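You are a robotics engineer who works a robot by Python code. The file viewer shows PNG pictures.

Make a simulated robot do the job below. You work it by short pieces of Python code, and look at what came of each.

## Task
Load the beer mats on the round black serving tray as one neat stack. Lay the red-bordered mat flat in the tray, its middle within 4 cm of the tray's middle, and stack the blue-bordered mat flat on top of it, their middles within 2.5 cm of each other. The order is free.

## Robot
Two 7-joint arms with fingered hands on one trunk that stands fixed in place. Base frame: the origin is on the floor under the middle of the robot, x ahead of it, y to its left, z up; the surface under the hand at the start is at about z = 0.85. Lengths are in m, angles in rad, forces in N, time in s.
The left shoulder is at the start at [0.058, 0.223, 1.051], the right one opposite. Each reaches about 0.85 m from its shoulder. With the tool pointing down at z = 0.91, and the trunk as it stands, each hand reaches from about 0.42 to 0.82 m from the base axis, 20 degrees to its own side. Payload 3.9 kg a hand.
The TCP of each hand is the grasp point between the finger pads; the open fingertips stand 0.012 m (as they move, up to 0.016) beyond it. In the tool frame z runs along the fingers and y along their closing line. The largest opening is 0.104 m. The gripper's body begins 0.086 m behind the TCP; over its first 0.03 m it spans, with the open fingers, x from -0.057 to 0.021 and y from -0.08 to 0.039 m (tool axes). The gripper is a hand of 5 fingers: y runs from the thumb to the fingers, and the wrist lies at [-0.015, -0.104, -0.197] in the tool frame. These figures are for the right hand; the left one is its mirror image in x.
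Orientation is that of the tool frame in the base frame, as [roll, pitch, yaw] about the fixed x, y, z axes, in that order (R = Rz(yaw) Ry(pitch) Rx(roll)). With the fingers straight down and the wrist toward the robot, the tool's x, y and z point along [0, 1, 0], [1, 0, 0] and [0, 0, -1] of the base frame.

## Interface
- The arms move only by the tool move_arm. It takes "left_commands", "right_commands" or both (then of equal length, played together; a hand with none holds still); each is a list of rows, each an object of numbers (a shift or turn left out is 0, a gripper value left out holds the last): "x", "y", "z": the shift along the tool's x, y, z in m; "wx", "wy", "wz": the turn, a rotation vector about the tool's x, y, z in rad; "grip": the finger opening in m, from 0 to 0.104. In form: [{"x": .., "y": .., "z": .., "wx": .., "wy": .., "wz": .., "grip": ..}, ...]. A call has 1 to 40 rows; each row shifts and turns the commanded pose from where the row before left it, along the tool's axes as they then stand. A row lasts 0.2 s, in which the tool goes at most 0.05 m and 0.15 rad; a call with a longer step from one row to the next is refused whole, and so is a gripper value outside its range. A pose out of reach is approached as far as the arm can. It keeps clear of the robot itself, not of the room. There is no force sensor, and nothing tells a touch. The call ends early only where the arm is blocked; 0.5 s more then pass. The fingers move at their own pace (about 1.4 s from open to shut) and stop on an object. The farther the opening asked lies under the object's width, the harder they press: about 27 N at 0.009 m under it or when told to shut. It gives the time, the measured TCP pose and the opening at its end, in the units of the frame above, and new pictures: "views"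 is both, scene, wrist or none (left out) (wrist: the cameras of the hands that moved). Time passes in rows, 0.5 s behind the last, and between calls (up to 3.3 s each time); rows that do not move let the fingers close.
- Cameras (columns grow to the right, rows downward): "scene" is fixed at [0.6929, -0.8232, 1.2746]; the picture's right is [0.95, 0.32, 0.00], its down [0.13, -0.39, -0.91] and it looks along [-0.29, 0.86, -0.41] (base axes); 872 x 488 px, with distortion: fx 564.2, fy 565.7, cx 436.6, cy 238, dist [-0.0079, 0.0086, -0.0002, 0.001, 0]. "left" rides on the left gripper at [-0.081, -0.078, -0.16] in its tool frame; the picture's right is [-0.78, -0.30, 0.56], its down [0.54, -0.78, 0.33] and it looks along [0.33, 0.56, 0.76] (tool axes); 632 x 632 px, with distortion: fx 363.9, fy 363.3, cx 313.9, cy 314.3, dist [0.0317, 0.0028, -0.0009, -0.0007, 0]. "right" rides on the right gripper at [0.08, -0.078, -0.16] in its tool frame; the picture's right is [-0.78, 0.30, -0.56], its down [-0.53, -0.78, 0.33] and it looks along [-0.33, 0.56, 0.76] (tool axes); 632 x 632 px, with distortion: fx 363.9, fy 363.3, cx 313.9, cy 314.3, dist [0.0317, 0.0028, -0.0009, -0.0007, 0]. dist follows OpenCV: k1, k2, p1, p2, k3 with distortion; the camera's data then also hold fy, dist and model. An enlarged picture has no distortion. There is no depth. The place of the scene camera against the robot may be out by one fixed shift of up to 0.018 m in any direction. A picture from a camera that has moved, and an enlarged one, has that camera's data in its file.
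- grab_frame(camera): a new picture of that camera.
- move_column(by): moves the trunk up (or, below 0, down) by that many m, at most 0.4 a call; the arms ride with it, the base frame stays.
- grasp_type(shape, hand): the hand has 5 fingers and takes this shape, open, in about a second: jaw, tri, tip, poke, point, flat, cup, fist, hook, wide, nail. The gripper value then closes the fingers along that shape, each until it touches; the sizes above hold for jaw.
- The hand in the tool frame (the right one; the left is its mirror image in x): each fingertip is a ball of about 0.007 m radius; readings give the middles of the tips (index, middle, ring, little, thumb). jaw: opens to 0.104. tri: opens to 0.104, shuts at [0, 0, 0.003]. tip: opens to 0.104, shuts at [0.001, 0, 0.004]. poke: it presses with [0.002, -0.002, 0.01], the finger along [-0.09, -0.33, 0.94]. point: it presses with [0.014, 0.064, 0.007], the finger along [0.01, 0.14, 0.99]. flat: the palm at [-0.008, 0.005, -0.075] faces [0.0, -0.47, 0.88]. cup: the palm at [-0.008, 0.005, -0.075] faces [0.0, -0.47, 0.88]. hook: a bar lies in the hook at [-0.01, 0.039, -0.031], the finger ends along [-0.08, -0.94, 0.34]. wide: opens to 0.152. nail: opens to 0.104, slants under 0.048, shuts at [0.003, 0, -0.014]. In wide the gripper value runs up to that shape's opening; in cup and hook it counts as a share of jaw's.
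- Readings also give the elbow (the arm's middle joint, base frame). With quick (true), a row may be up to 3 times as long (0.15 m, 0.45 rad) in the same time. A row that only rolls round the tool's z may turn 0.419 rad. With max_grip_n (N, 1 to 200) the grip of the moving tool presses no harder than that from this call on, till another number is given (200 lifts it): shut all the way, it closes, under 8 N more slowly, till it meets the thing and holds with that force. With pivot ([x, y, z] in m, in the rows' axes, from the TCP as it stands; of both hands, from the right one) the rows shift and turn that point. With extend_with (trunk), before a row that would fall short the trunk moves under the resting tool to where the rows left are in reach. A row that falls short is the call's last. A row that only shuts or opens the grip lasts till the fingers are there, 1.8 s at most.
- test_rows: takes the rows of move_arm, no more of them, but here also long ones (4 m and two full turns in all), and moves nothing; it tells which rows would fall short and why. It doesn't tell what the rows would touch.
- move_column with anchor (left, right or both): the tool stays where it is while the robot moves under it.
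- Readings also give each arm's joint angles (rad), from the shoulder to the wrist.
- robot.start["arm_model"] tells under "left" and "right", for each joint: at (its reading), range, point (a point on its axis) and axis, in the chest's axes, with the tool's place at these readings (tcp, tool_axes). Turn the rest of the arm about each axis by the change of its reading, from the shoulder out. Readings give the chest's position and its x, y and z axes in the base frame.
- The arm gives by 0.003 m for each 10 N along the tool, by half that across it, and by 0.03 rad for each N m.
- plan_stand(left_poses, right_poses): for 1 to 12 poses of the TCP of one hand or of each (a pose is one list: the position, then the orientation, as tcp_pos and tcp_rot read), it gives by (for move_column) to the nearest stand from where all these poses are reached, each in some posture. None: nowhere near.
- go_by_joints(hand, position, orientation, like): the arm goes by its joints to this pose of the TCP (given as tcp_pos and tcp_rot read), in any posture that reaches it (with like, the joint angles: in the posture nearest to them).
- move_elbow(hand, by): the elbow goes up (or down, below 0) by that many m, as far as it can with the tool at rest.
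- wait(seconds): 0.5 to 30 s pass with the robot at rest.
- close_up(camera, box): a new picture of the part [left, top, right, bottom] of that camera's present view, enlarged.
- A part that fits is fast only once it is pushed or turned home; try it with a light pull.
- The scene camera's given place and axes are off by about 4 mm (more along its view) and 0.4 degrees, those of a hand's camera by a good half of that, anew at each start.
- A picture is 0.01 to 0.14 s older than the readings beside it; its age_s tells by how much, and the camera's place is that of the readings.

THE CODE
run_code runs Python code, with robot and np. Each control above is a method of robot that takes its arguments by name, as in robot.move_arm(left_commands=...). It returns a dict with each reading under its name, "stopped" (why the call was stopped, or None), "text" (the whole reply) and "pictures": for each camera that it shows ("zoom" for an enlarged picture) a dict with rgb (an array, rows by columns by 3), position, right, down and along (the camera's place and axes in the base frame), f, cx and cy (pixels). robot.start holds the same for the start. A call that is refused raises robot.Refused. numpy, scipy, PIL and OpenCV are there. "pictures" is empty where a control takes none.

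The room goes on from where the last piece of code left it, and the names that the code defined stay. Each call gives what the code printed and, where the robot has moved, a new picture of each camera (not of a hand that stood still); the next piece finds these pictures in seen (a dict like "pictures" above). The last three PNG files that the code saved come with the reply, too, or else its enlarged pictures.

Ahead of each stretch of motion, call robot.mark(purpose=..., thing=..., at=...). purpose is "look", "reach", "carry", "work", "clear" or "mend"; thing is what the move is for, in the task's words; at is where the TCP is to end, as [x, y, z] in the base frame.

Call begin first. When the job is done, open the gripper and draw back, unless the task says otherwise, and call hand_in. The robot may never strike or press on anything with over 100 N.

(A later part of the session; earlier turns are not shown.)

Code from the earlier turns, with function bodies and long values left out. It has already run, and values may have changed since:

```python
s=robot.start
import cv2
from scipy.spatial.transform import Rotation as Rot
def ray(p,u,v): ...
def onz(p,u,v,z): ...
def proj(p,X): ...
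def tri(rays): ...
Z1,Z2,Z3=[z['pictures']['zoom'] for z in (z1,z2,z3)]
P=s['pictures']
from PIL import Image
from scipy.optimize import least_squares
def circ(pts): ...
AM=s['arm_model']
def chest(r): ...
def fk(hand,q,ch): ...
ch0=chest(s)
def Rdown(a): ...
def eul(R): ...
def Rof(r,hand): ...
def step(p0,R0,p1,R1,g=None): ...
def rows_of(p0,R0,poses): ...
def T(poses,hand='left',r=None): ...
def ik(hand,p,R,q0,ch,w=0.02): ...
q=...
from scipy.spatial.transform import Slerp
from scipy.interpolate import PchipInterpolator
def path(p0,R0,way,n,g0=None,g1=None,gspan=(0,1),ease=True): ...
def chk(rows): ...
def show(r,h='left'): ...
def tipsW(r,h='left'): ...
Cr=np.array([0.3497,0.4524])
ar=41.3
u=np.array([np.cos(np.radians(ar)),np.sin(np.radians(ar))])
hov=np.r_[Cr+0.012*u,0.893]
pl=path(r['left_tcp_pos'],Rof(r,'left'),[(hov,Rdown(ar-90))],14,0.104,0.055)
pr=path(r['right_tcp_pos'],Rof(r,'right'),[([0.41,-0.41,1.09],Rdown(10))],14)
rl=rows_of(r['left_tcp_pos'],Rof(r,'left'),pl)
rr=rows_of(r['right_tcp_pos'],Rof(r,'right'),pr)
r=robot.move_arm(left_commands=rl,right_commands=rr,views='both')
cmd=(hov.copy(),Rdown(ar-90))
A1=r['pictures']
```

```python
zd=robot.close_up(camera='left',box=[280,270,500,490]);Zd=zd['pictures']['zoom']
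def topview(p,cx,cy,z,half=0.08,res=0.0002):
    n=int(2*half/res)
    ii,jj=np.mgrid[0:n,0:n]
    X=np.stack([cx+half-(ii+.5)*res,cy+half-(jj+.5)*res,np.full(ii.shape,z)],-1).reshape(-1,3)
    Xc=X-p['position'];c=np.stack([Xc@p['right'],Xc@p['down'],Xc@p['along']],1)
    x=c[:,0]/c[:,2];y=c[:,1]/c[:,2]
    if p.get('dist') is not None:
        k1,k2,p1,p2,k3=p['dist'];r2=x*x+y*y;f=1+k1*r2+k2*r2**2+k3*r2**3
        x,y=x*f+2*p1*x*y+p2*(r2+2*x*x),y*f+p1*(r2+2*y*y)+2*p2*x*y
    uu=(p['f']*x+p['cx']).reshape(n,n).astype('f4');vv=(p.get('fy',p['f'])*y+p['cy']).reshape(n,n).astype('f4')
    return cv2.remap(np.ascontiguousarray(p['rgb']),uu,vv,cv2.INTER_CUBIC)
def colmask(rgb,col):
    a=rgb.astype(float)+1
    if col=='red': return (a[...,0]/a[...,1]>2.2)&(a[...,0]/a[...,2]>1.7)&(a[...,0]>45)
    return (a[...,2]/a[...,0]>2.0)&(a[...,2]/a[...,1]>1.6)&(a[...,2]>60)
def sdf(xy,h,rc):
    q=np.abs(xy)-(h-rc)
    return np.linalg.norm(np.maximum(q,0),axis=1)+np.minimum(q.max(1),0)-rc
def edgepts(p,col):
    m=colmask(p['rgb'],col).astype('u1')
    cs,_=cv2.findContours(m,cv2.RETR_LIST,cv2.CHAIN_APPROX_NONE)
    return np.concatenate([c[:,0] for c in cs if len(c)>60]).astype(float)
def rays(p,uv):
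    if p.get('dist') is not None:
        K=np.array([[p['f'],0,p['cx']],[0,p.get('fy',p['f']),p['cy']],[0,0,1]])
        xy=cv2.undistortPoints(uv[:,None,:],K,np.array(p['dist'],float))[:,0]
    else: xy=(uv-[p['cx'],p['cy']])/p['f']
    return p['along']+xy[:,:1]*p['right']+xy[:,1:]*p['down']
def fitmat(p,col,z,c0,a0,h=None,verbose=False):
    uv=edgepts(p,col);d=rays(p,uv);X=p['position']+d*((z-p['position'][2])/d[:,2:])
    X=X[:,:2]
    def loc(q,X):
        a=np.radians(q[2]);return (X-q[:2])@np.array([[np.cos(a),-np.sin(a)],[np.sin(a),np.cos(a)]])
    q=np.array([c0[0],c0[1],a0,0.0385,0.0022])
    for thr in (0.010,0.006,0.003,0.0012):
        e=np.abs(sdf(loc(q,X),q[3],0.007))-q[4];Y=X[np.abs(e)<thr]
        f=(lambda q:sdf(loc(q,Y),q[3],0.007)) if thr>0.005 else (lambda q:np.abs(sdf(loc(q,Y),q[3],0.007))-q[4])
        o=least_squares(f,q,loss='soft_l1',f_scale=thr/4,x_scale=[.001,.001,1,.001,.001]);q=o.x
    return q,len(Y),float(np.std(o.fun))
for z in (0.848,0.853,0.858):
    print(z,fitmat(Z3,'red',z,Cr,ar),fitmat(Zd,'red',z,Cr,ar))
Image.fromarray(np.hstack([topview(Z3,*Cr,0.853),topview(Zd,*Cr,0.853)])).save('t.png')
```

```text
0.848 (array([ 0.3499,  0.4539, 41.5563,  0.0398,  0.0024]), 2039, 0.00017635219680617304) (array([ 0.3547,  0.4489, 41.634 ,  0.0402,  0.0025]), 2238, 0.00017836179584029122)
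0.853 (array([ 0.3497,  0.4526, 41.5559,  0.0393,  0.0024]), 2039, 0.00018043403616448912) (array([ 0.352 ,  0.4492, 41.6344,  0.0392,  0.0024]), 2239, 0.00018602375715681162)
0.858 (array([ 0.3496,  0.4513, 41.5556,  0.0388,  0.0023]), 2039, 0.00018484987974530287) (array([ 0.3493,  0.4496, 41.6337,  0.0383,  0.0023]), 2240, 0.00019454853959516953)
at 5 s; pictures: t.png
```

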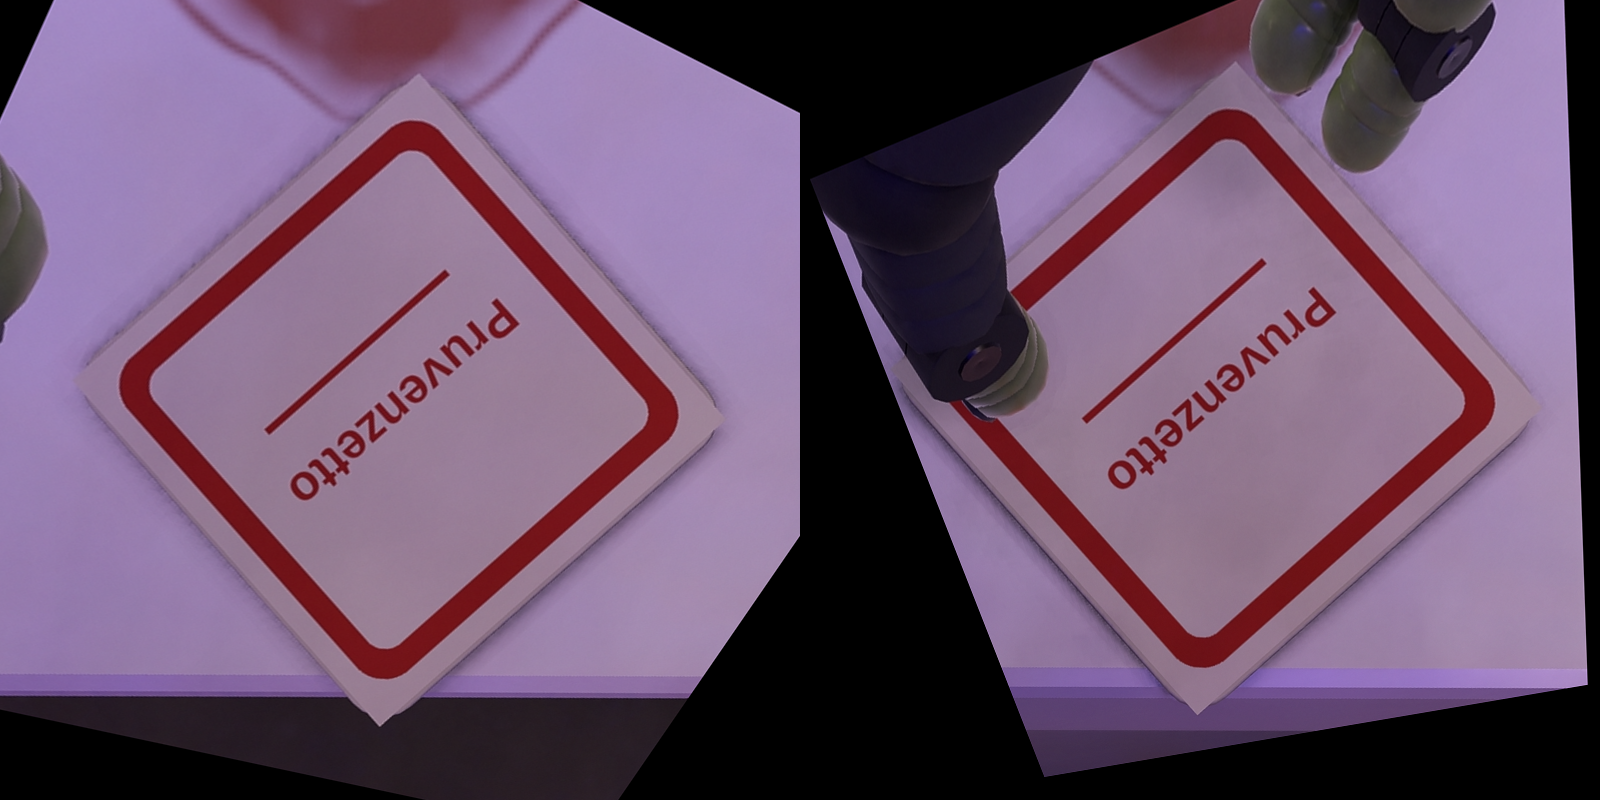

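```python
def go(poses,views='none',**kw):
    global cmd,r
    rows=rows_of(cmd[0],cmd[1],poses)
    r=robot.move_arm(left_commands=rows,views=views,**kw)
    cmd=(np.array(poses[-1][0]),poses[-1][1])
    print('stopped',r['stopped'],'cmd',cmd[0],'meas',r['left_tcp_pos'],'err mm',(np.array(r['left_tcp_pos'])-cmd[0])*1000,'roterr',Rot.from_matrix(Rof(r,'left')@cmd[1].T).as_rotvec(),'w',r['left_width'])
    ft=np.array(r['left_fingertips']);print(' tips',ft[[0,1,4]].tolist(),'\n world',tipsW(r)[[0,1,4]].round(4).tolist(),'elbow',r['left_elbow'])
    return r
Cr=np.array([0.351,0.450]);ar=41.5
pt=np.r_[Cr+0.012*u,0.863]
robot.mark(purpose='reach',thing='red-bordered mat',at=pt.tolist())
R0=Rdown(ar-90)
r=go([(np.r_[pt[:2],z],R0) for z in (0.884,0.875,0.869,0.8655,0.863)],views='both')
```

```text
stopped None cmd [0.36   0.4579 0.863 ] meas [0.3576, 0.4591, 0.8644] err mm [-2.4152  1.18    1.4   ] roterr [ 0.008  -0.0036  0.0047] w 0.0558
 tips [[-0.0085, 0.0343, 0.0045], [0.0092, 0.0339, 0.0037], [0.0002, -0.0358, 0.0025]] 
 world [[0.3741, 0.4279, 0.8597], [0.3871, 0.44, 0.8607], [0.3339, 0.486, 0.862]] elbow [0.0474, 0.5138, 0.8934]
at 6 s; pictures: scene, left
```

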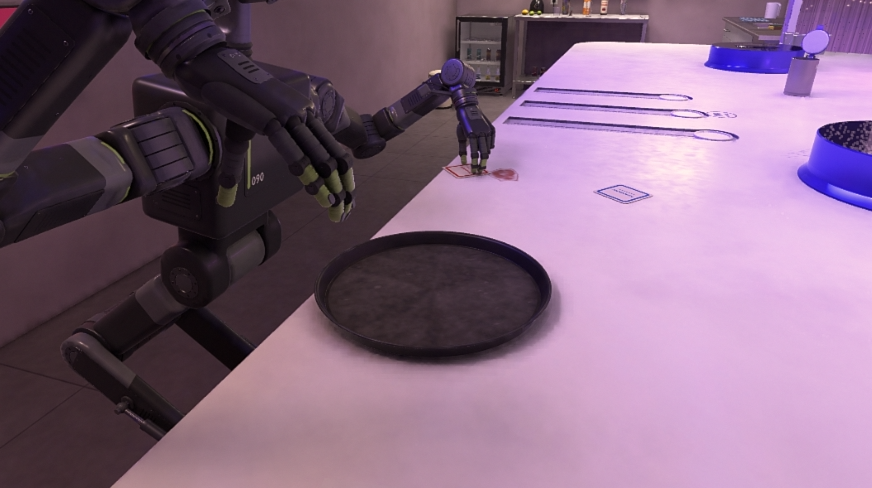

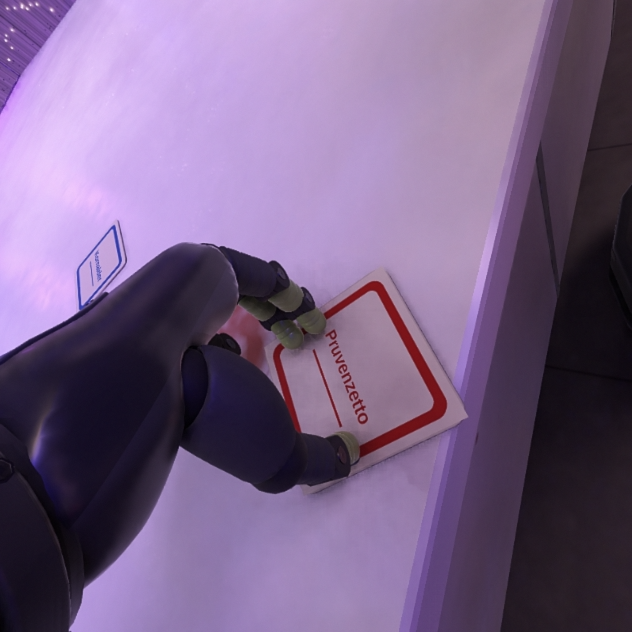

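```python
ze=robot.close_up(camera='left',box=[250,265,480,495]);Ze=ze['pictures']['zoom']
for z in (0.846,0.850,0.854):
    print(z,fitmat(Z3,'red',z,Cr,ar)[0],fitmat(Zd,'red',z,Cr,ar)[0],fitmat(Ze,'red',z,Cr,ar)[0])
zf=robot.close_up(camera='scene',box=[435,135,525,190]);Zf=zf['pictures']['zoom']
print(proj(Ze,tipsW(r)[[0,1,4]]),proj(Zf,tipsW(r)[[0,1,4]]))
```

```text
0.846 [ 0.35    0.4544 41.5565  0.0401  0.0024] [ 0.3557  0.4487 41.6341  0.0406  0.0025] [ 0.3562  0.4488 41.6466  0.0407  0.0025]
0.85 [ 0.3498  0.4534 41.5562  0.0396  0.0024] [ 0.3536  0.449  41.6345  0.0398  0.0024] [ 0.3537  0.449  41.6424  0.0398  0.0024]
0.854 [ 0.3497  0.4524 41.5559  0.0392  0.0024] [ 0.3515  0.4493 41.6344  0.039   0.0024] [ 0.3512  0.4493 41.6371  0.0389  0.0024]
[[184.2354 174.4466]
 [118.5637 217.9826]
 [261.4382 522.344 ]] [[417.803  338.7415]
 [475.962  327.0067]
 [332.2256 255.9956]]
at 6 s; pictures: 098_zoom.png, 099_zoom.png
```

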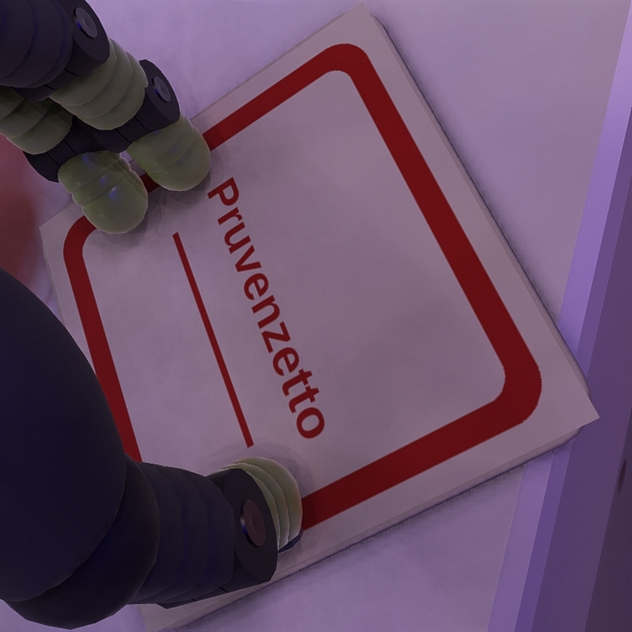

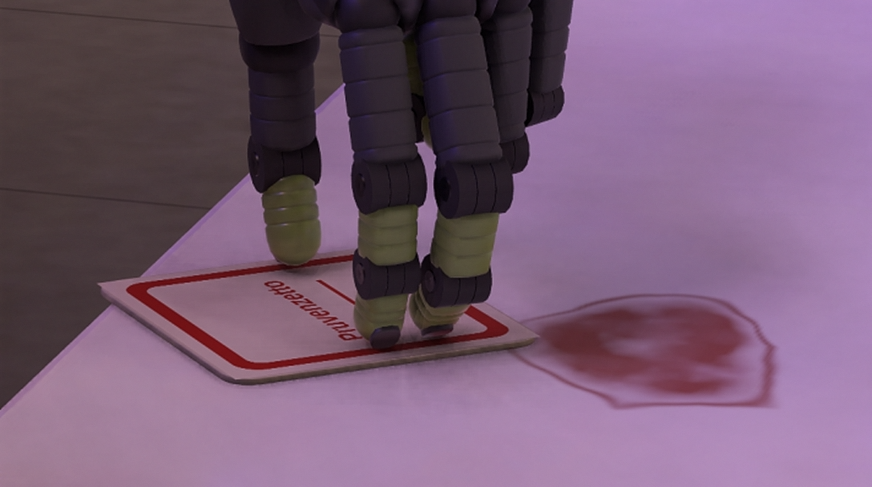

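```python
robot.mark(purpose='work',thing='red-bordered mat',at=[pt[0],pt[1],0.859])
r=go([(np.r_[pt[:2],z],R0) for z in (0.861,0.859)])
zf=robot.close_up(camera='scene',box=[435,135,525,190]);Zf=zf['pictures']['zoom']
ze=robot.close_up(camera='left',box=[250,265,480,495]);Ze=ze['pictures']['zoom']
print(fitmat(Ze,'red',0.851,Cr,ar))
```

```text
stopped None cmd [0.36   0.4579 0.859 ] meas [0.3578, 0.4587, 0.8639] err mm [-2.2152  0.78    4.9   ] roterr [ 0.004  -0.0085  0.0027] w 0.0552
 tips [[-0.0085, 0.0343, 0.0045], [0.0092, 0.0339, 0.0037], [0.0002, -0.0358, 0.0025]] 
 world [[0.3743, 0.4274, 0.8594], [0.3872, 0.4395, 0.8604], [0.3342, 0.4856, 0.8613]] elbow [0.0466, 0.5113, 0.8948]
(array([ 0.3533,  0.4502, 41.6378,  0.0395,  0.0024]), 1883, 0.0002473978973749696)
at 7 s; pictures: scene, 101_zoom.png, 102_zoom.png
```

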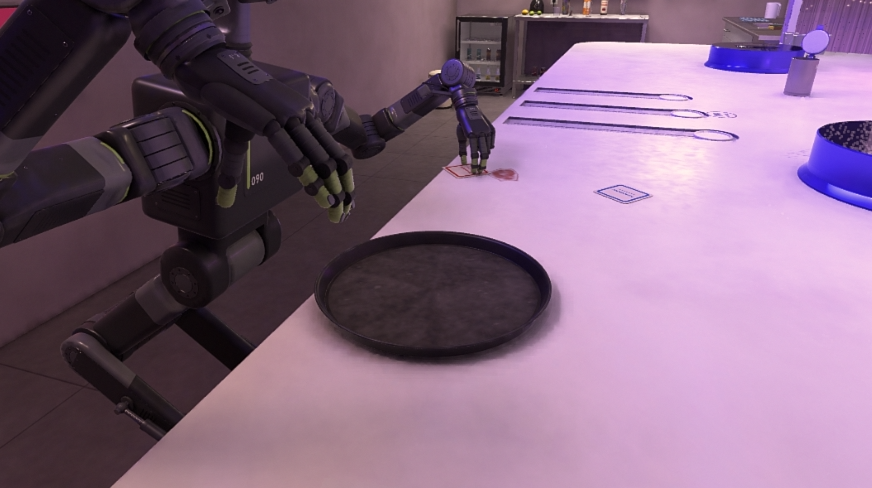

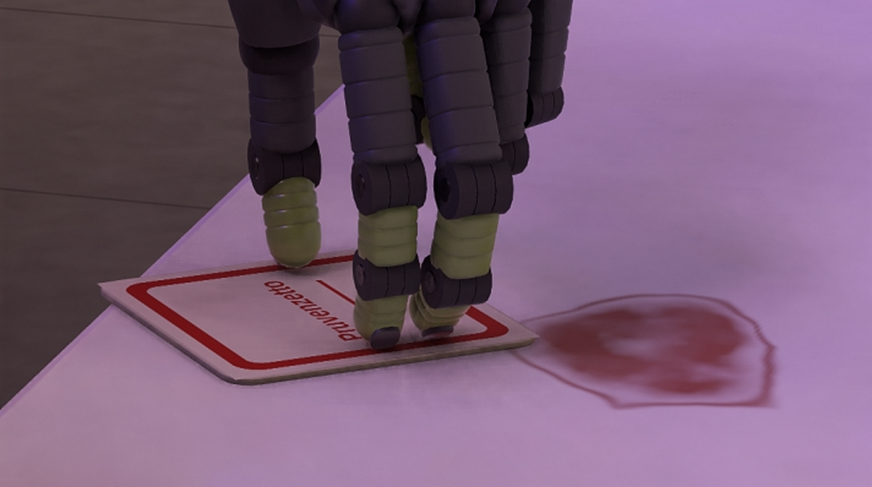

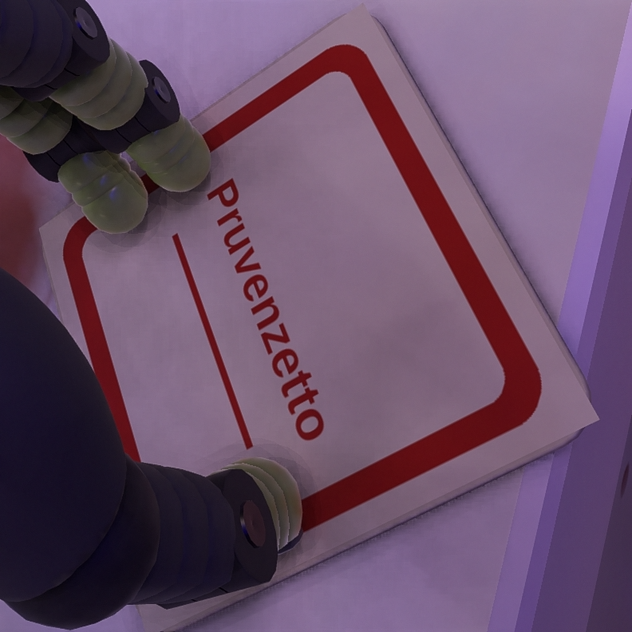

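```python
def Rz(a): return Rot.from_euler('z',a,degrees=True).as_matrix()
tiltP=Rot.from_rotvec([-0.022,0,0]).as_matrix()
Cr=np.array([0.3535,0.4505]) # in commanded coordinates (hand reads 2 mm short in x)
C0=np.array([0.354,0.451]);off=cmd[0][:2]-C0
C1=C0+[-0.047,-0.015]
poses=[(np.r_[cmd[0][:2],0.8605],R0@tiltP)]
n=11
for k in range(1,n+1):
    t=k/n;e=0.35*t+0.65*(3*t*t-2*t**3)
    Q=Rz(-41.6*e)
    poses.append((np.r_[C0+(C1-C0)*e+Q[:2,:2]@off,0.8605],Q@R0@tiltP))
robot.mark(purpose='work',thing='red-bordered mat',at=poses[-1][0].tolist())
r=go(poses,views='both')
ze=robot.close_up(camera='left',box=[250,265,480,495]);Ze=ze['pictures']['zoom']
q=fitmat(Ze,'red',0.8525,C1,0);print(q)
Image.fromarray(topview(Ze,*C1,0.8525)).save('t.png')
```

```text
stopped None cmd [0.3161 0.4372 0.8605] meas [0.3144, 0.4362, 0.8639] err mm [-1.6925 -0.9811  3.4   ] roterr [ 0.0094 -0.001   0.0028] w 0.0556
 tips [[-0.0085, 0.0343, 0.0045], [0.0092, 0.0339, 0.0037], [-0.0009, -0.0368, 0.0032]] 
 world [[0.3059, 0.4018, 0.8598], [0.3236, 0.4023, 0.8606], [0.3135, 0.473, 0.8602]] elbow [0.045, 0.5341, 0.9589]
(array([ 0.3135,  0.4211, 40.6078,  0.0392,  0.0023]), 701, 0.00043270870941114573)
at 10 s; pictures: scene, left, t.png
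```

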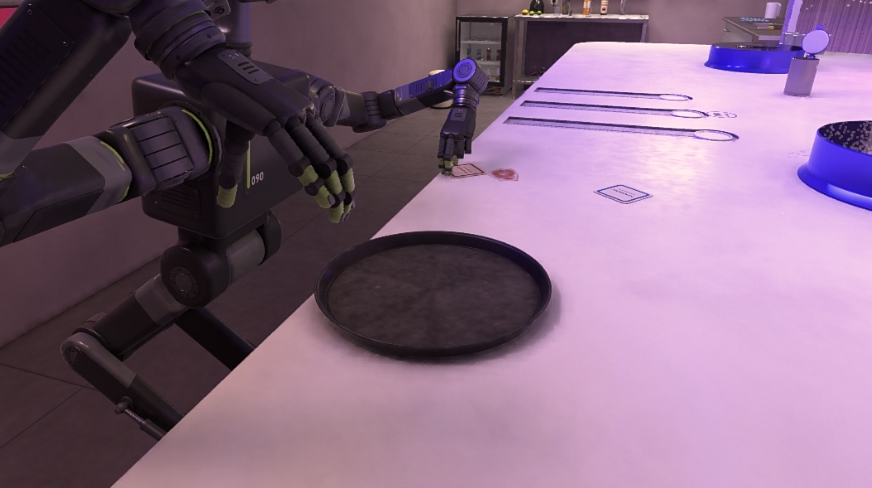

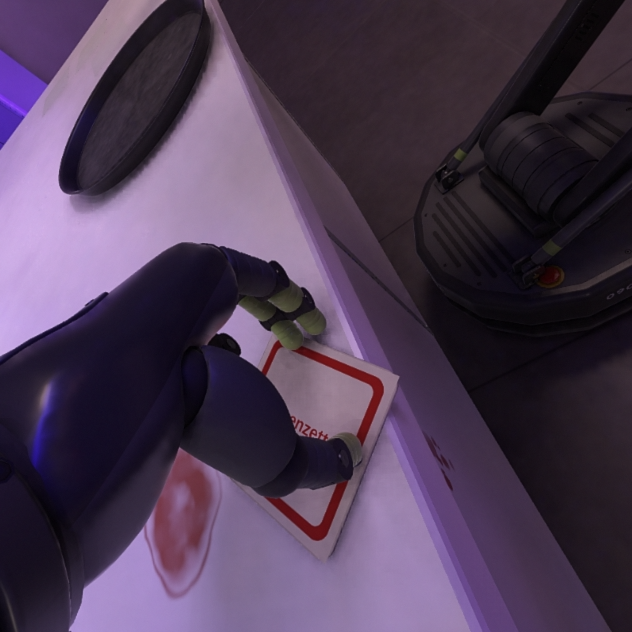

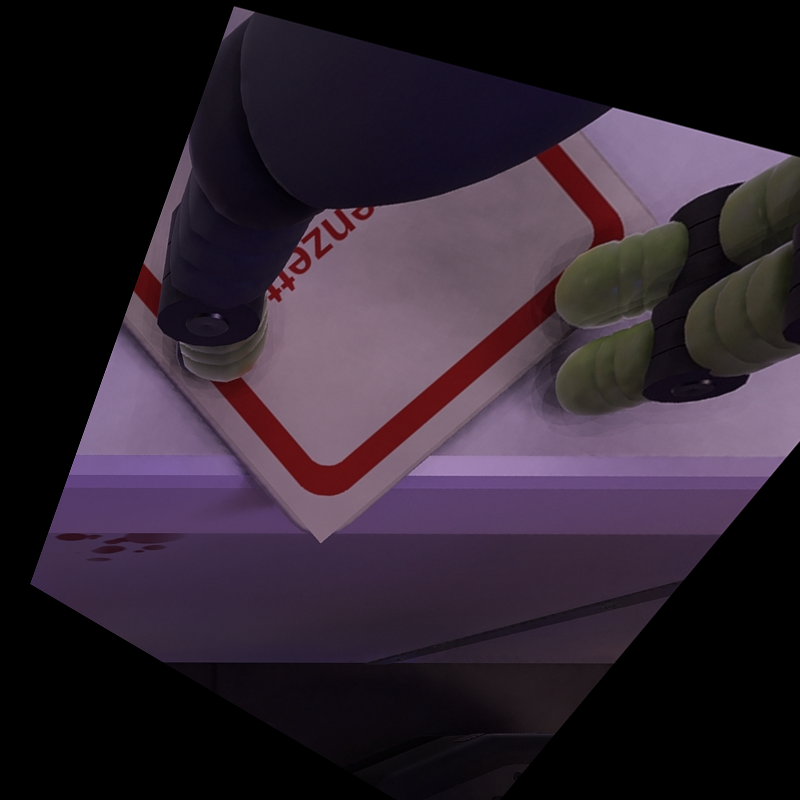

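```python
ze=robot.close_up(camera='left',box=[200,300,470,570]);Ze=ze['pictures']['zoom']
q=fitmat(Ze,'red',0.8525,[0.345,0.447],41);print(q)
zf=robot.close_up(camera='scene',box=[425,140,525,196]);Zf=zf['pictures']['zoom']
print(fitmat(Zf,'red',0.8525,[0.335,0.465],41),fitmat(Z1,'red',0.8525,[0.335,0.467],41))
zg=robot.close_up(camera='scene',box=[430,152,474,182]);Zg=zg['pictures']['zoom']
```

```text
(array([ 0.3437,  0.447 , 40.6134,  0.0393,  0.0024]), 1316, 0.00025062711677735803)
(array([ 0.3259,  0.4635, 41.2287,  0.0395,  0.002 ]), 1018, 0.00035135303400184555) (array([ 0.3343,  0.4667, 42.2168,  0.0395,  0.002 ]), 1185, 0.00041397599640609323)
at 10 s; pictures: 107_zoom.png, 108_zoom.png, 109_zoom.png
```

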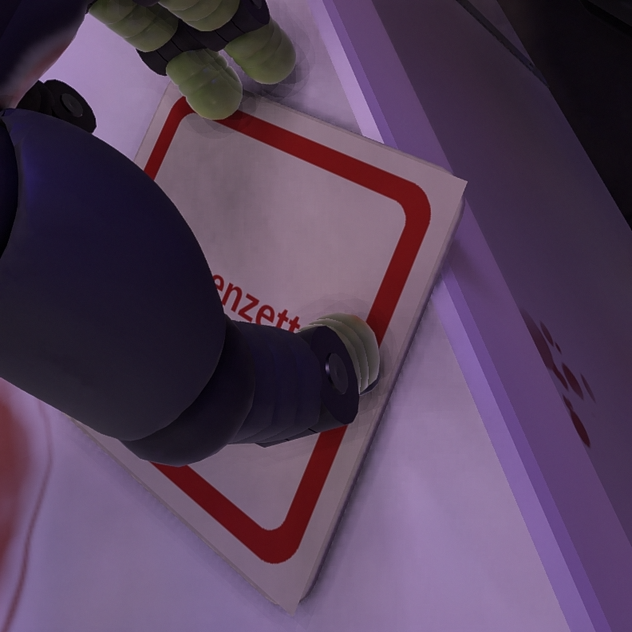

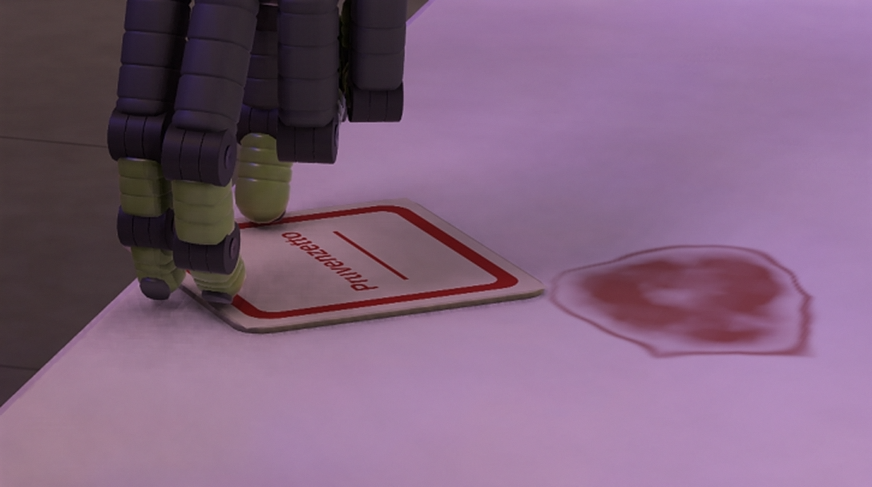

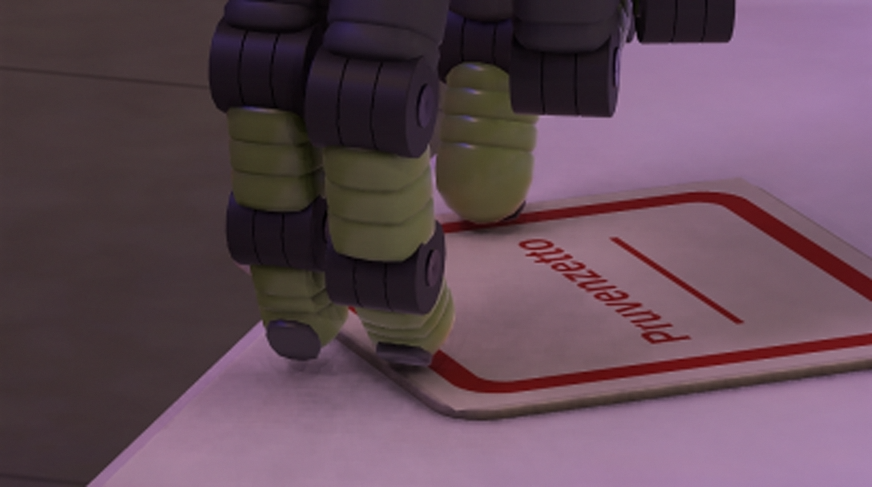

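```python
def overlay(p,r,name,rad=(0.007,0.007,0.0075),scale=2):
    im=cv2.resize(np.ascontiguousarray(p['rgb']),None,fx=scale,fy=scale,interpolation=cv2.INTER_CUBIC)
    im=np.clip(im*1.5,0,255).astype('u1')
    W=tipsW(r)[[0,1,4]]
    for X,rr in zip(W,rad):
        uv=proj(p,X)[0];d=(X-p['position'])@p['along']
        cv2.circle(im,tuple(int(v) for v in (uv+.5)*scale),int(rr/d*p['f']*scale),(0,255,255),1);print(uv,rr/d*p['f'])
    Image.fromarray(im).save(name)
zh=robot.close_up(camera='left',box=[245,290,405,480]);Zh=zh['pictures']['zoom']
overlay(Zh,r,'o.png')
print(Zh['position'],Zh['f'],Zh['rgb'].shape, Rof(r,'left').T@(Zh['position']-r['left_tcp_pos']))
```

```text
[290.4922 104.8477] 40.225386762727155
[211.4055 157.8512] 39.28187180008341
[395.1937 522.0971] 52.53488248676018
[0.2345 0.5174 1.0217] 1214.1 (632, 632, 3) [-0.0797 -0.0793 -0.1589]
at 10 s; pictures: o.png
```

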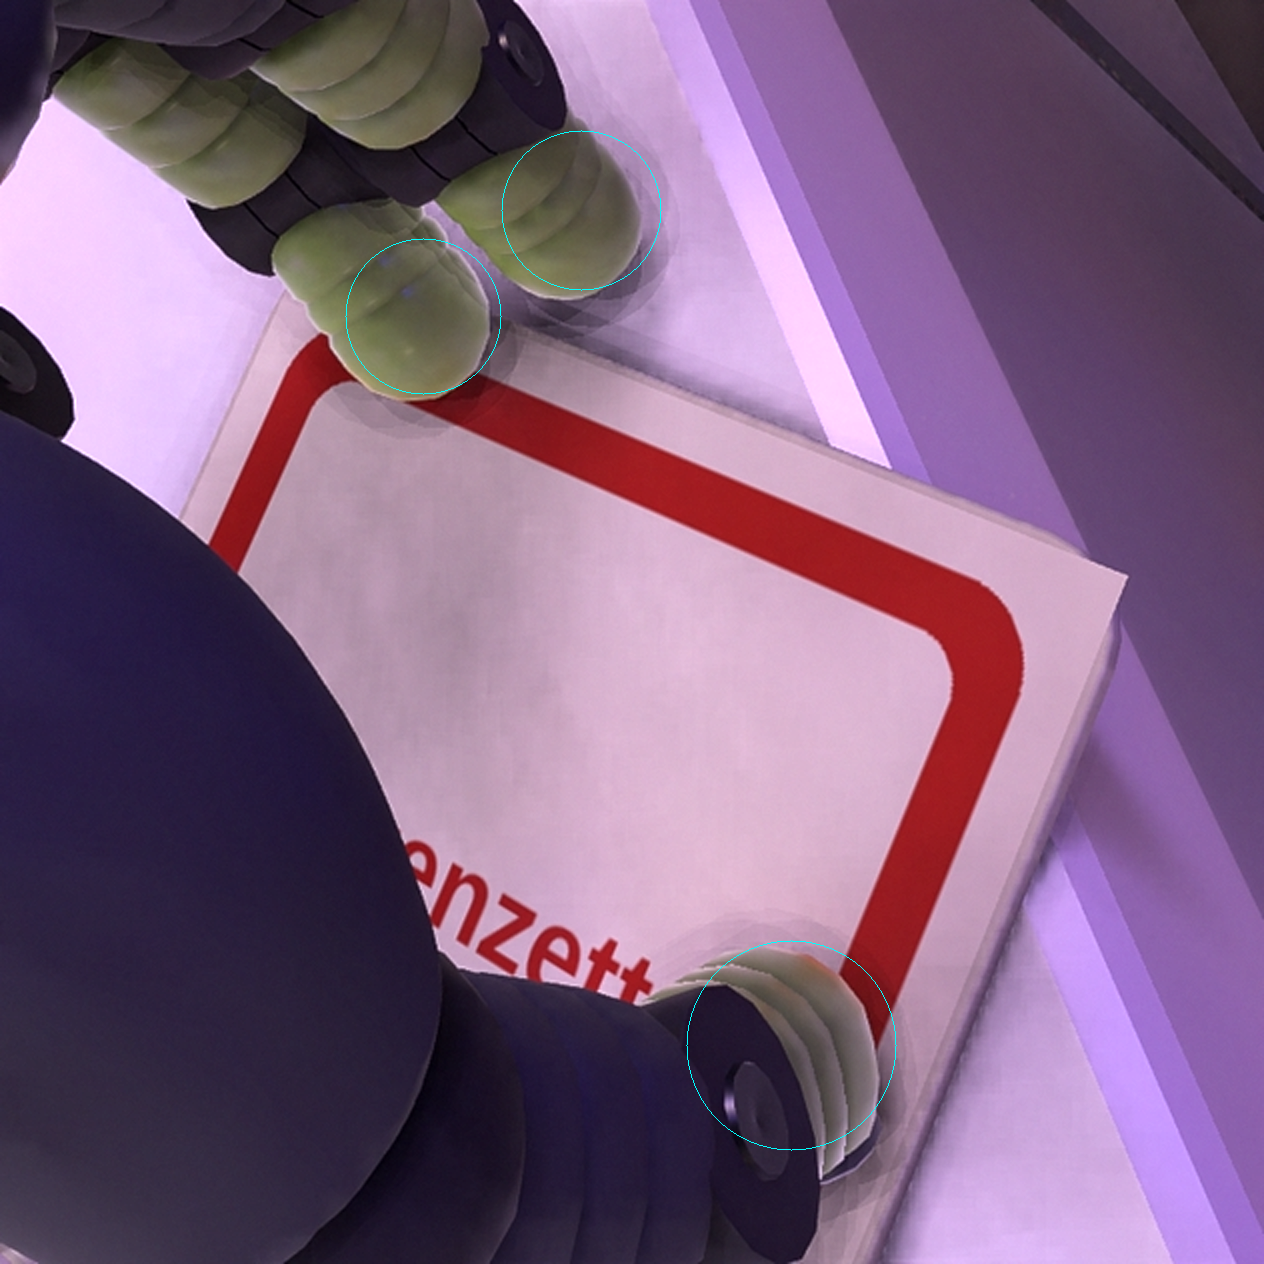

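```python
def camR(p): return np.stack([p['right'],p['down'],p['along']],1)
for nm,p,pos,R in [('start',P['left'],s['left_tcp_pos'],Rof(s,'left')),('hover',A1['left'],[0.3568,0.4607,0.8934],Rot.from_euler('xyz',[-3.137,-0.008,0.719]).as_matrix()),('now',Zh,r['left_tcp_pos'],Rof(r,'left'))]:
    print(nm,R.T@(p['position']-pos));print((R.T@camR(p)).T)
print('cmd-based hover',Rdown(41.3-90).T@(A1['left']['position']-hov));print((Rdown(41.3-90).T@camR(A1['left'])).T)
print('cmd-based now',cmd[1].T@(Zh['position']-cmd[0]));print((cmd[1].T@camR(Zh)).T)
g=robot.grab_frame(camera='left');print(g.keys());print(g['pictures']['left']['position'],g['text'])
```

```text
start [-0.0803 -0.0794 -0.1607]
[[-0.7741 -0.2972  0.559 ]
 [ 0.537  -0.7758  0.3313]
 [ 0.3351  0.5567  0.76  ]]
hover [-0.08   -0.077  -0.1597]
[[-0.7761 -0.2961  0.5569]
 [ 0.5355 -0.7759  0.3338]
 [ 0.3333  0.5572  0.7606]]
now [-0.0797 -0.0793 -0.1589]
[[-0.7751 -0.2982  0.5571]
 [ 0.5366 -0.7761  0.331 ]
 [ 0.3337  0.5555  0.7616]]
cmd-based hover [-0.0823 -0.078  -0.1598]
[[-0.7711 -0.3     0.5617]
 [ 0.5395 -0.7764  0.3259]
 [ 0.3383  0.5543  0.7605]]
cmd-based now [-0.0817 -0.0765 -0.1629]
[[-0.7753 -0.3013  0.5551]
 [ 0.5349 -0.7806  0.3231]
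 [ 0.336   0.5474  0.7664]]
dict_keys(['stopped', 'text', 'taken', 'pictures'])
[0.2345 0.5174 1.0217] taken
at 10 s; pictures: none, as the robot has not moved
```

```python
cmd=(cmd[0]+[-0.002,0.0003,0.0003],cmd[1])
Cr=np.array([0.3432,0.4470]);ar=40.6
tiltC=Rot.from_rotvec([-0.012,0.06,0]).as_matrix()
Rc=Rdown(ar-90)@tiltC
robot.mark(purpose='mend',thing='red-bordered mat',at=[Cr[0],Cr[1],0.8605])
poses=[(np.r_[cmd[0][:2],0.868],cmd[1],0.056)]
poses+=path(poses[0][0],poses[0][1],[(np.r_[(cmd[0][:2]+Cr)/2,0.877],Rdown(-70)),(np.r_[Cr,0.868],Rc)],8,0.056,0.104,(0,0.6))
r=go(poses,views='both')
zh=robot.close_up(camera='left',box=[230,260,490,540]);Zh=zh['pictures']['zoom']
print(fitmat(Zh,'red',0.8525,Cr,ar))
overlay(Zh,r,'o.png')
```

```text
stopped None cmd [0.3432 0.447  0.868 ] meas [0.3439, 0.4465, 0.8679] err mm [ 0.7 -0.5 -0.1] roterr [ 0.0036 -0.0035  0.0011] w 0.0992
 tips [[-0.009, 0.059, 0.0032], [0.0091, 0.0599, 0.0038], [-0.0002, -0.0589, 0.0027]] 
 world [[0.3757, 0.396, 0.8648], [0.39, 0.4071, 0.8654], [0.3055, 0.4912, 0.8645]] elbow [0.017, 0.5151, 0.9083]
(array([ 0.3458,  0.4469, 40.8948,  0.0394,  0.0024]), 1452, 0.0002093841697672492)
[199.0182  73.445 ] 25.926392914555365
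[149.1713 107.8942] 25.139824817790192
[336.7748 549.7016] 38.69910688829722
at 12 s; pictures: scene, left, o.png
```

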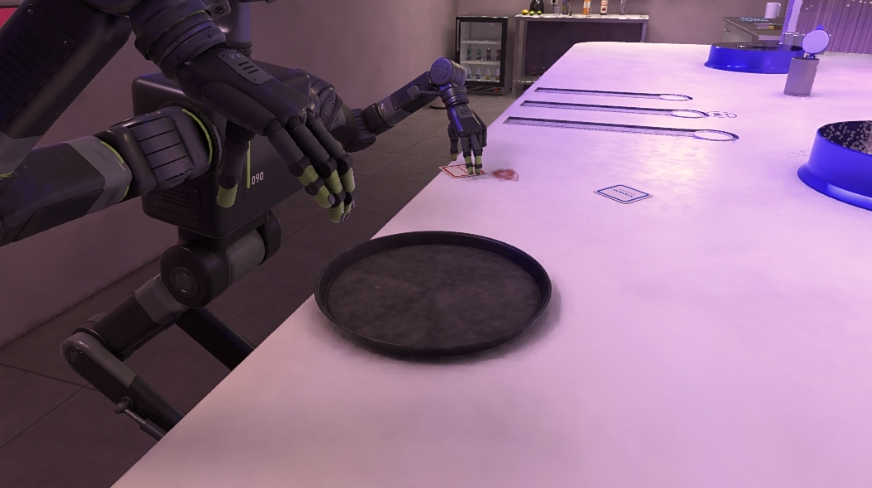

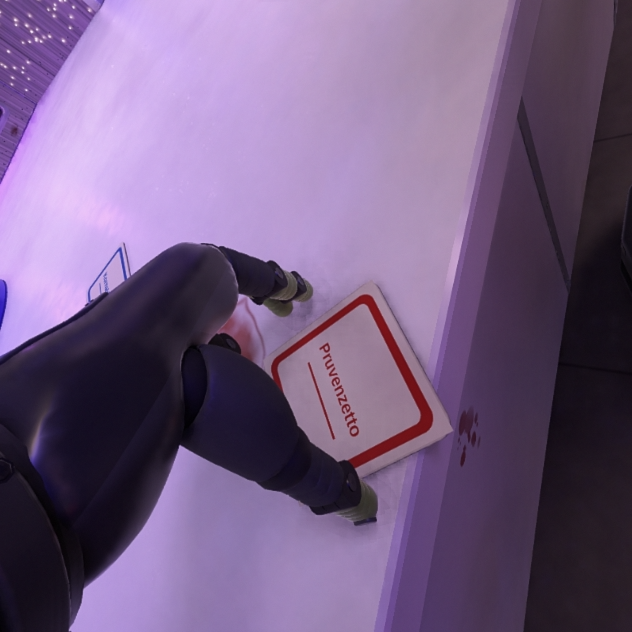

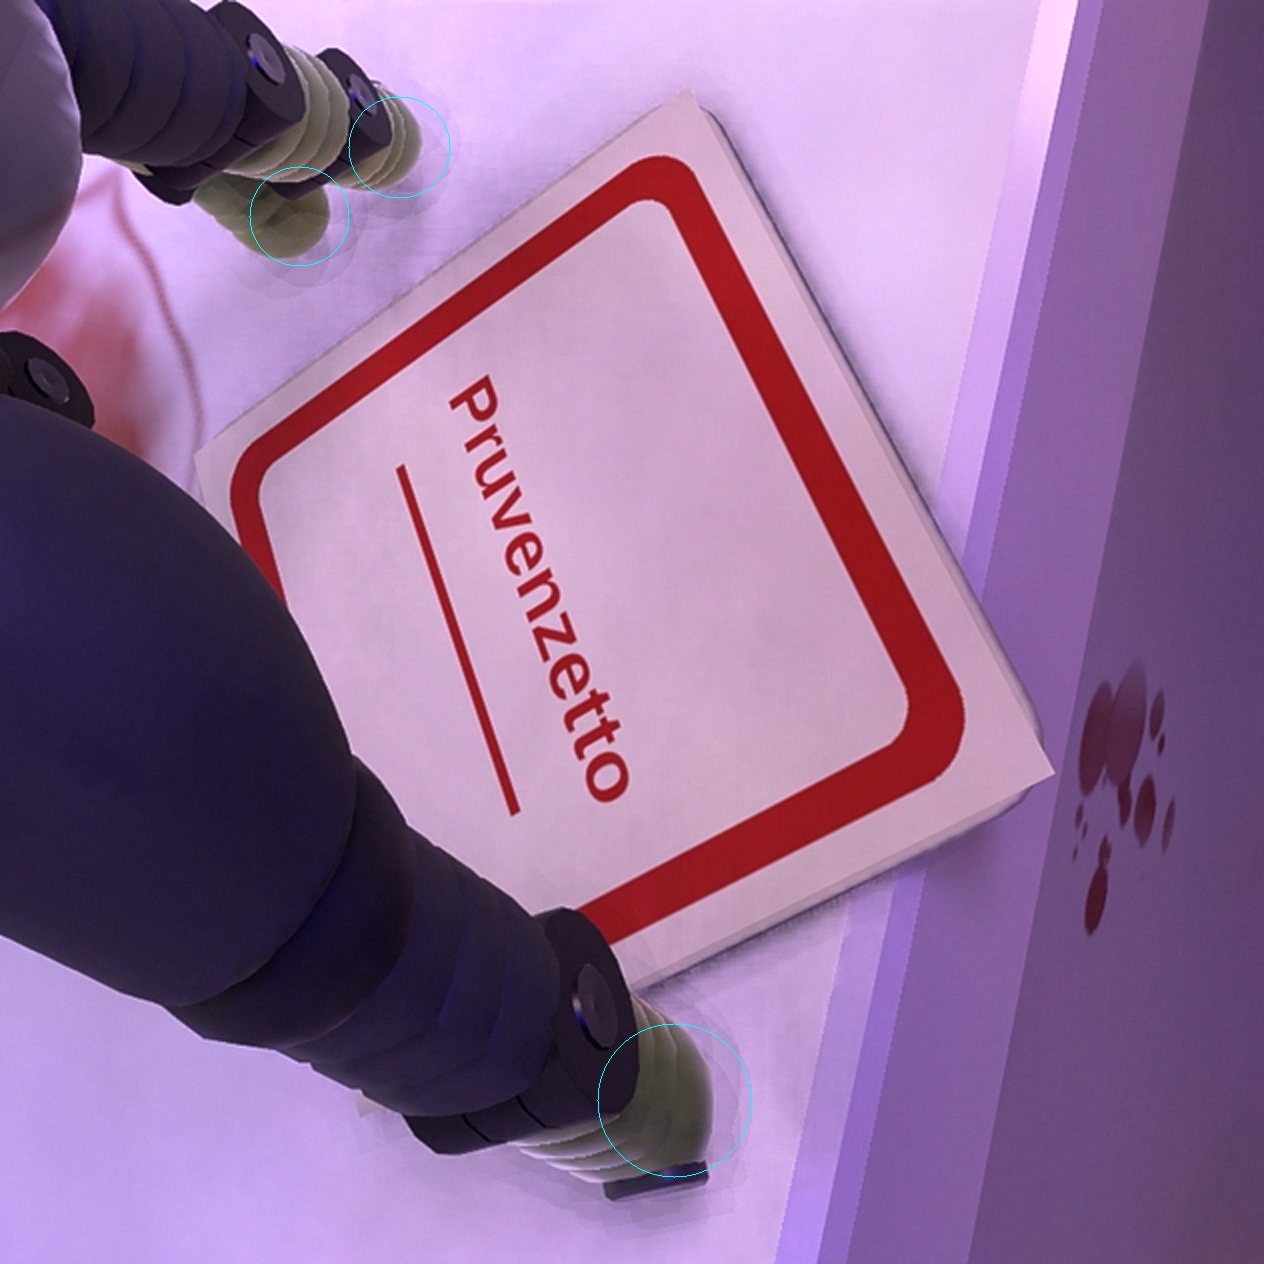

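```python
Cr=np.array([0.3438,0.4468])
robot.mark(purpose='reach',thing='red-bordered mat',at=[Cr[0],Cr[1],0.8597])
r=go([(np.r_[Cr,0.863],Rc),(np.r_[Cr,0.8597],Rc),(np.r_[Cr,0.8597],Rc),(np.r_[Cr,0.8597],Rc,0.082)],views='both',max_grip_n=5)
print(r['text'])
zh=robot.close_up(camera='left',box=[230,260,490,540]);Zh=zh['pictures']['zoom']
print(fitmat(Zh,'red',0.8525,Cr,ar))
zg=robot.close_up(camera='scene',box=[430,145,510,190]);Zg=zg['pictures']['zoom']
```

```text
stopped None cmd [0.3438 0.4468 0.8597] meas [0.3422, 0.445, 0.8629] err mm [-1.6 -1.8  3.2] roterr [ 0.0049 -0.005   0.0011] w 0.0837
 tips [[-0.0093, 0.0498, 0.0047], [0.0093, 0.0488, 0.0041], [0.0009, -0.0471, 0.0029]] 
 world [[0.3679, 0.4013, 0.8582], [0.3813, 0.4142, 0.86], [0.3124, 0.4814, 0.8595]] elbow [0.0174, 0.513, 0.9057]
time_s: 13.5
left_tcp_pos: [0.3422, 0.445, 0.8629]
left_tcp_rot: [3.13, -0.067, 0.71]
left_width: 0.0837
left_shape: tri
left_fingertips: [[-0.0093, 0.0498, 0.0047], [0.0093, 0.0488, 0.0041], [0.0249, -0.0073, -0.058], [0.0363, -0.0079, -0.0641], [0.0009, -0.0471, 0.0029]]
left_joint angles: [-0.204, 1.045, 0.848, 1.995, 1.677, -1.609, -0.737]
left_elbow: [0.0174, 0.513, 0.9057]
right_tcp_pos: [0.4088, -0.4107, 1.0916]
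right_tcp_rot: [3.136, -0.007, 1.746]
right_width: 0.1038
right_shape: jaw
right_fingertips: [[0.0055, 0.0581, 0.0027], [-0.0113, 0.0592, 0.004], [-0.0283, 0.0598, 0.0002], [-0.0429, 0.057, -0.0188], [-0.0003, -0.0586, 0.0025]]
right_joint angles: [2.084, 1.438, -1.121, 1.857, -1.461, 1.688, -2.854]
right_elbow: [0.1114, -0.5451, 1.0784]
left joints allow a turn about the tool's z of: [2.618, -3.142]
trunk travel left (down, up): [-0.175, 0.216]
chest position: [0.0176, -0.0006, 1.0574]
chest axes: [[0.9863, 0.0001, -0.1649], [-0.0001, 1.0, 0.0002], [0.1649, -0.0001, 0.9863]]
(array([ 0.3463,  0.4438, 39.7869,  0.0393,  0.0024]), 1431, 0.00022007310207731832)
at 13 s; pictures: scene, left, 116_zoom.png, 117_zoom.png
```

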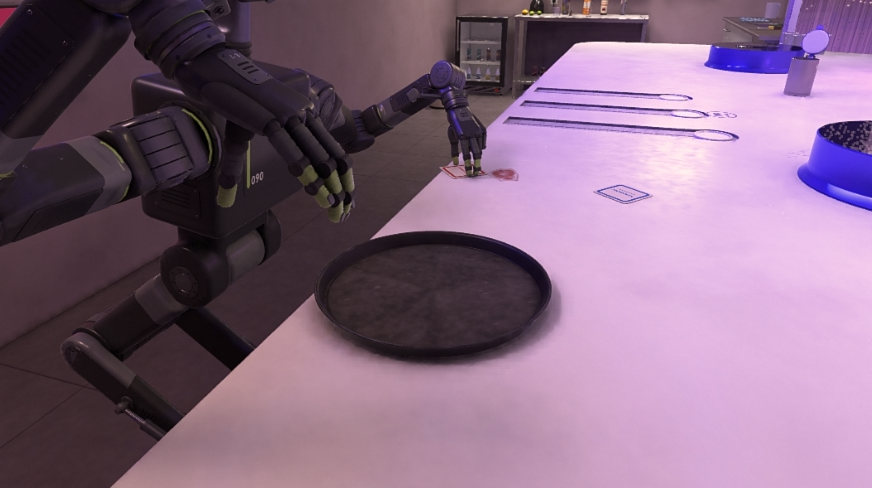

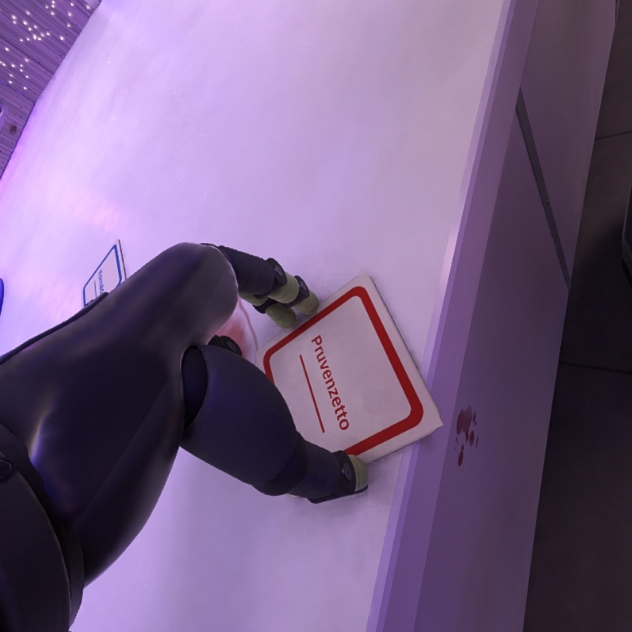

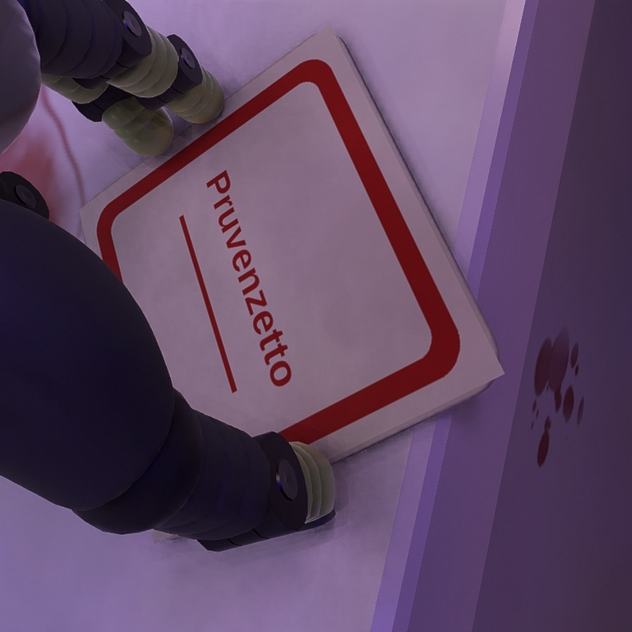

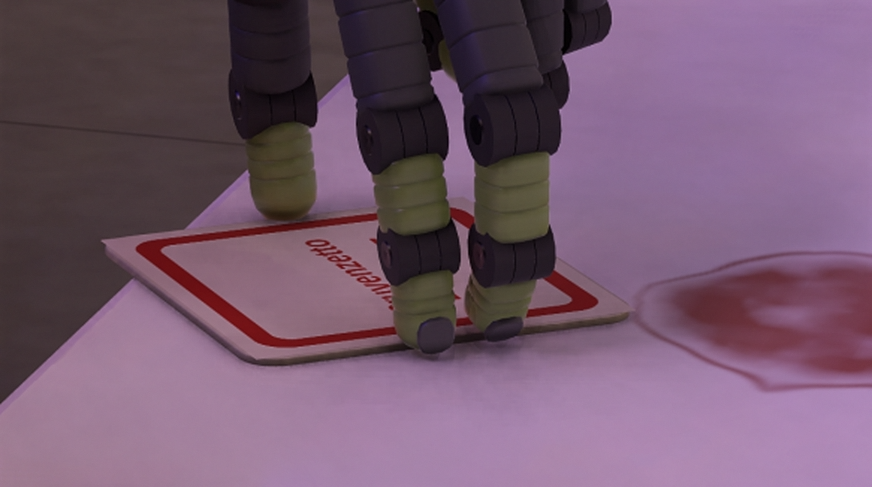

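```python
pA,RA=cmd[0].copy(),cmd[1].copy()
def slide(e0,e1,n,dxy,dang,z=None):
    out=[]
    for k in range(1,n+1):
        t=k/n;e=e0+(e1-e0)*(0.5*t+0.5*(3*t*t-2*t**3))
        out.append((np.r_[pA[:2]+np.array(dxy)*e,pA[2] if z is None else z],Rz(dang*e)@RA))
    return out
robot.mark(purpose='work',thing='red-bordered mat',at=[0.305,0.44,0.862])
r=go(slide(0,0.4,5,[-0.030,-0.01],-40,z=0.8603),views='both')
zh=robot.close_up(camera='left',box=[230,260,490,540]);Zh=zh['pictures']['zoom']
print(fitmat(Zh,'red',0.8525,[0.334,0.44],24),fitmat(Zh,'red',0.8525,[0.346,0.444],40))
zg=robot.close_up(camera='scene',box=[425,145,505,190]);Zg=zg['pictures']['zoom']
```

```text
stopped None cmd [0.3318 0.4428 0.8603] meas [0.3312, 0.4418, 0.8616] err mm [-0.6 -1.   1.3] roterr [ 0.0052 -0.0031  0.0025] w 0.0815
 tips [[-0.008, 0.0472, 0.0033], [0.0101, 0.047, 0.0038], [-0.0004, -0.0479, 0.0032]] 
 world [[0.3439, 0.3956, 0.8582], [0.3602, 0.4034, 0.8589], [0.311, 0.4852, 0.858]] elbow [0.0209, 0.5192, 0.9179]
(array([ 0.3341,  0.4426, 26.5077,  0.0394,  0.0024]), 1384, 0.00025314105044207475) (array([ 0.3341,  0.4426, 26.5077,  0.0394,  0.0024]), 1384, 0.000253141050443858)
at 15 s; pictures: scene, left, 120_zoom.png, 121_zoom.png
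```

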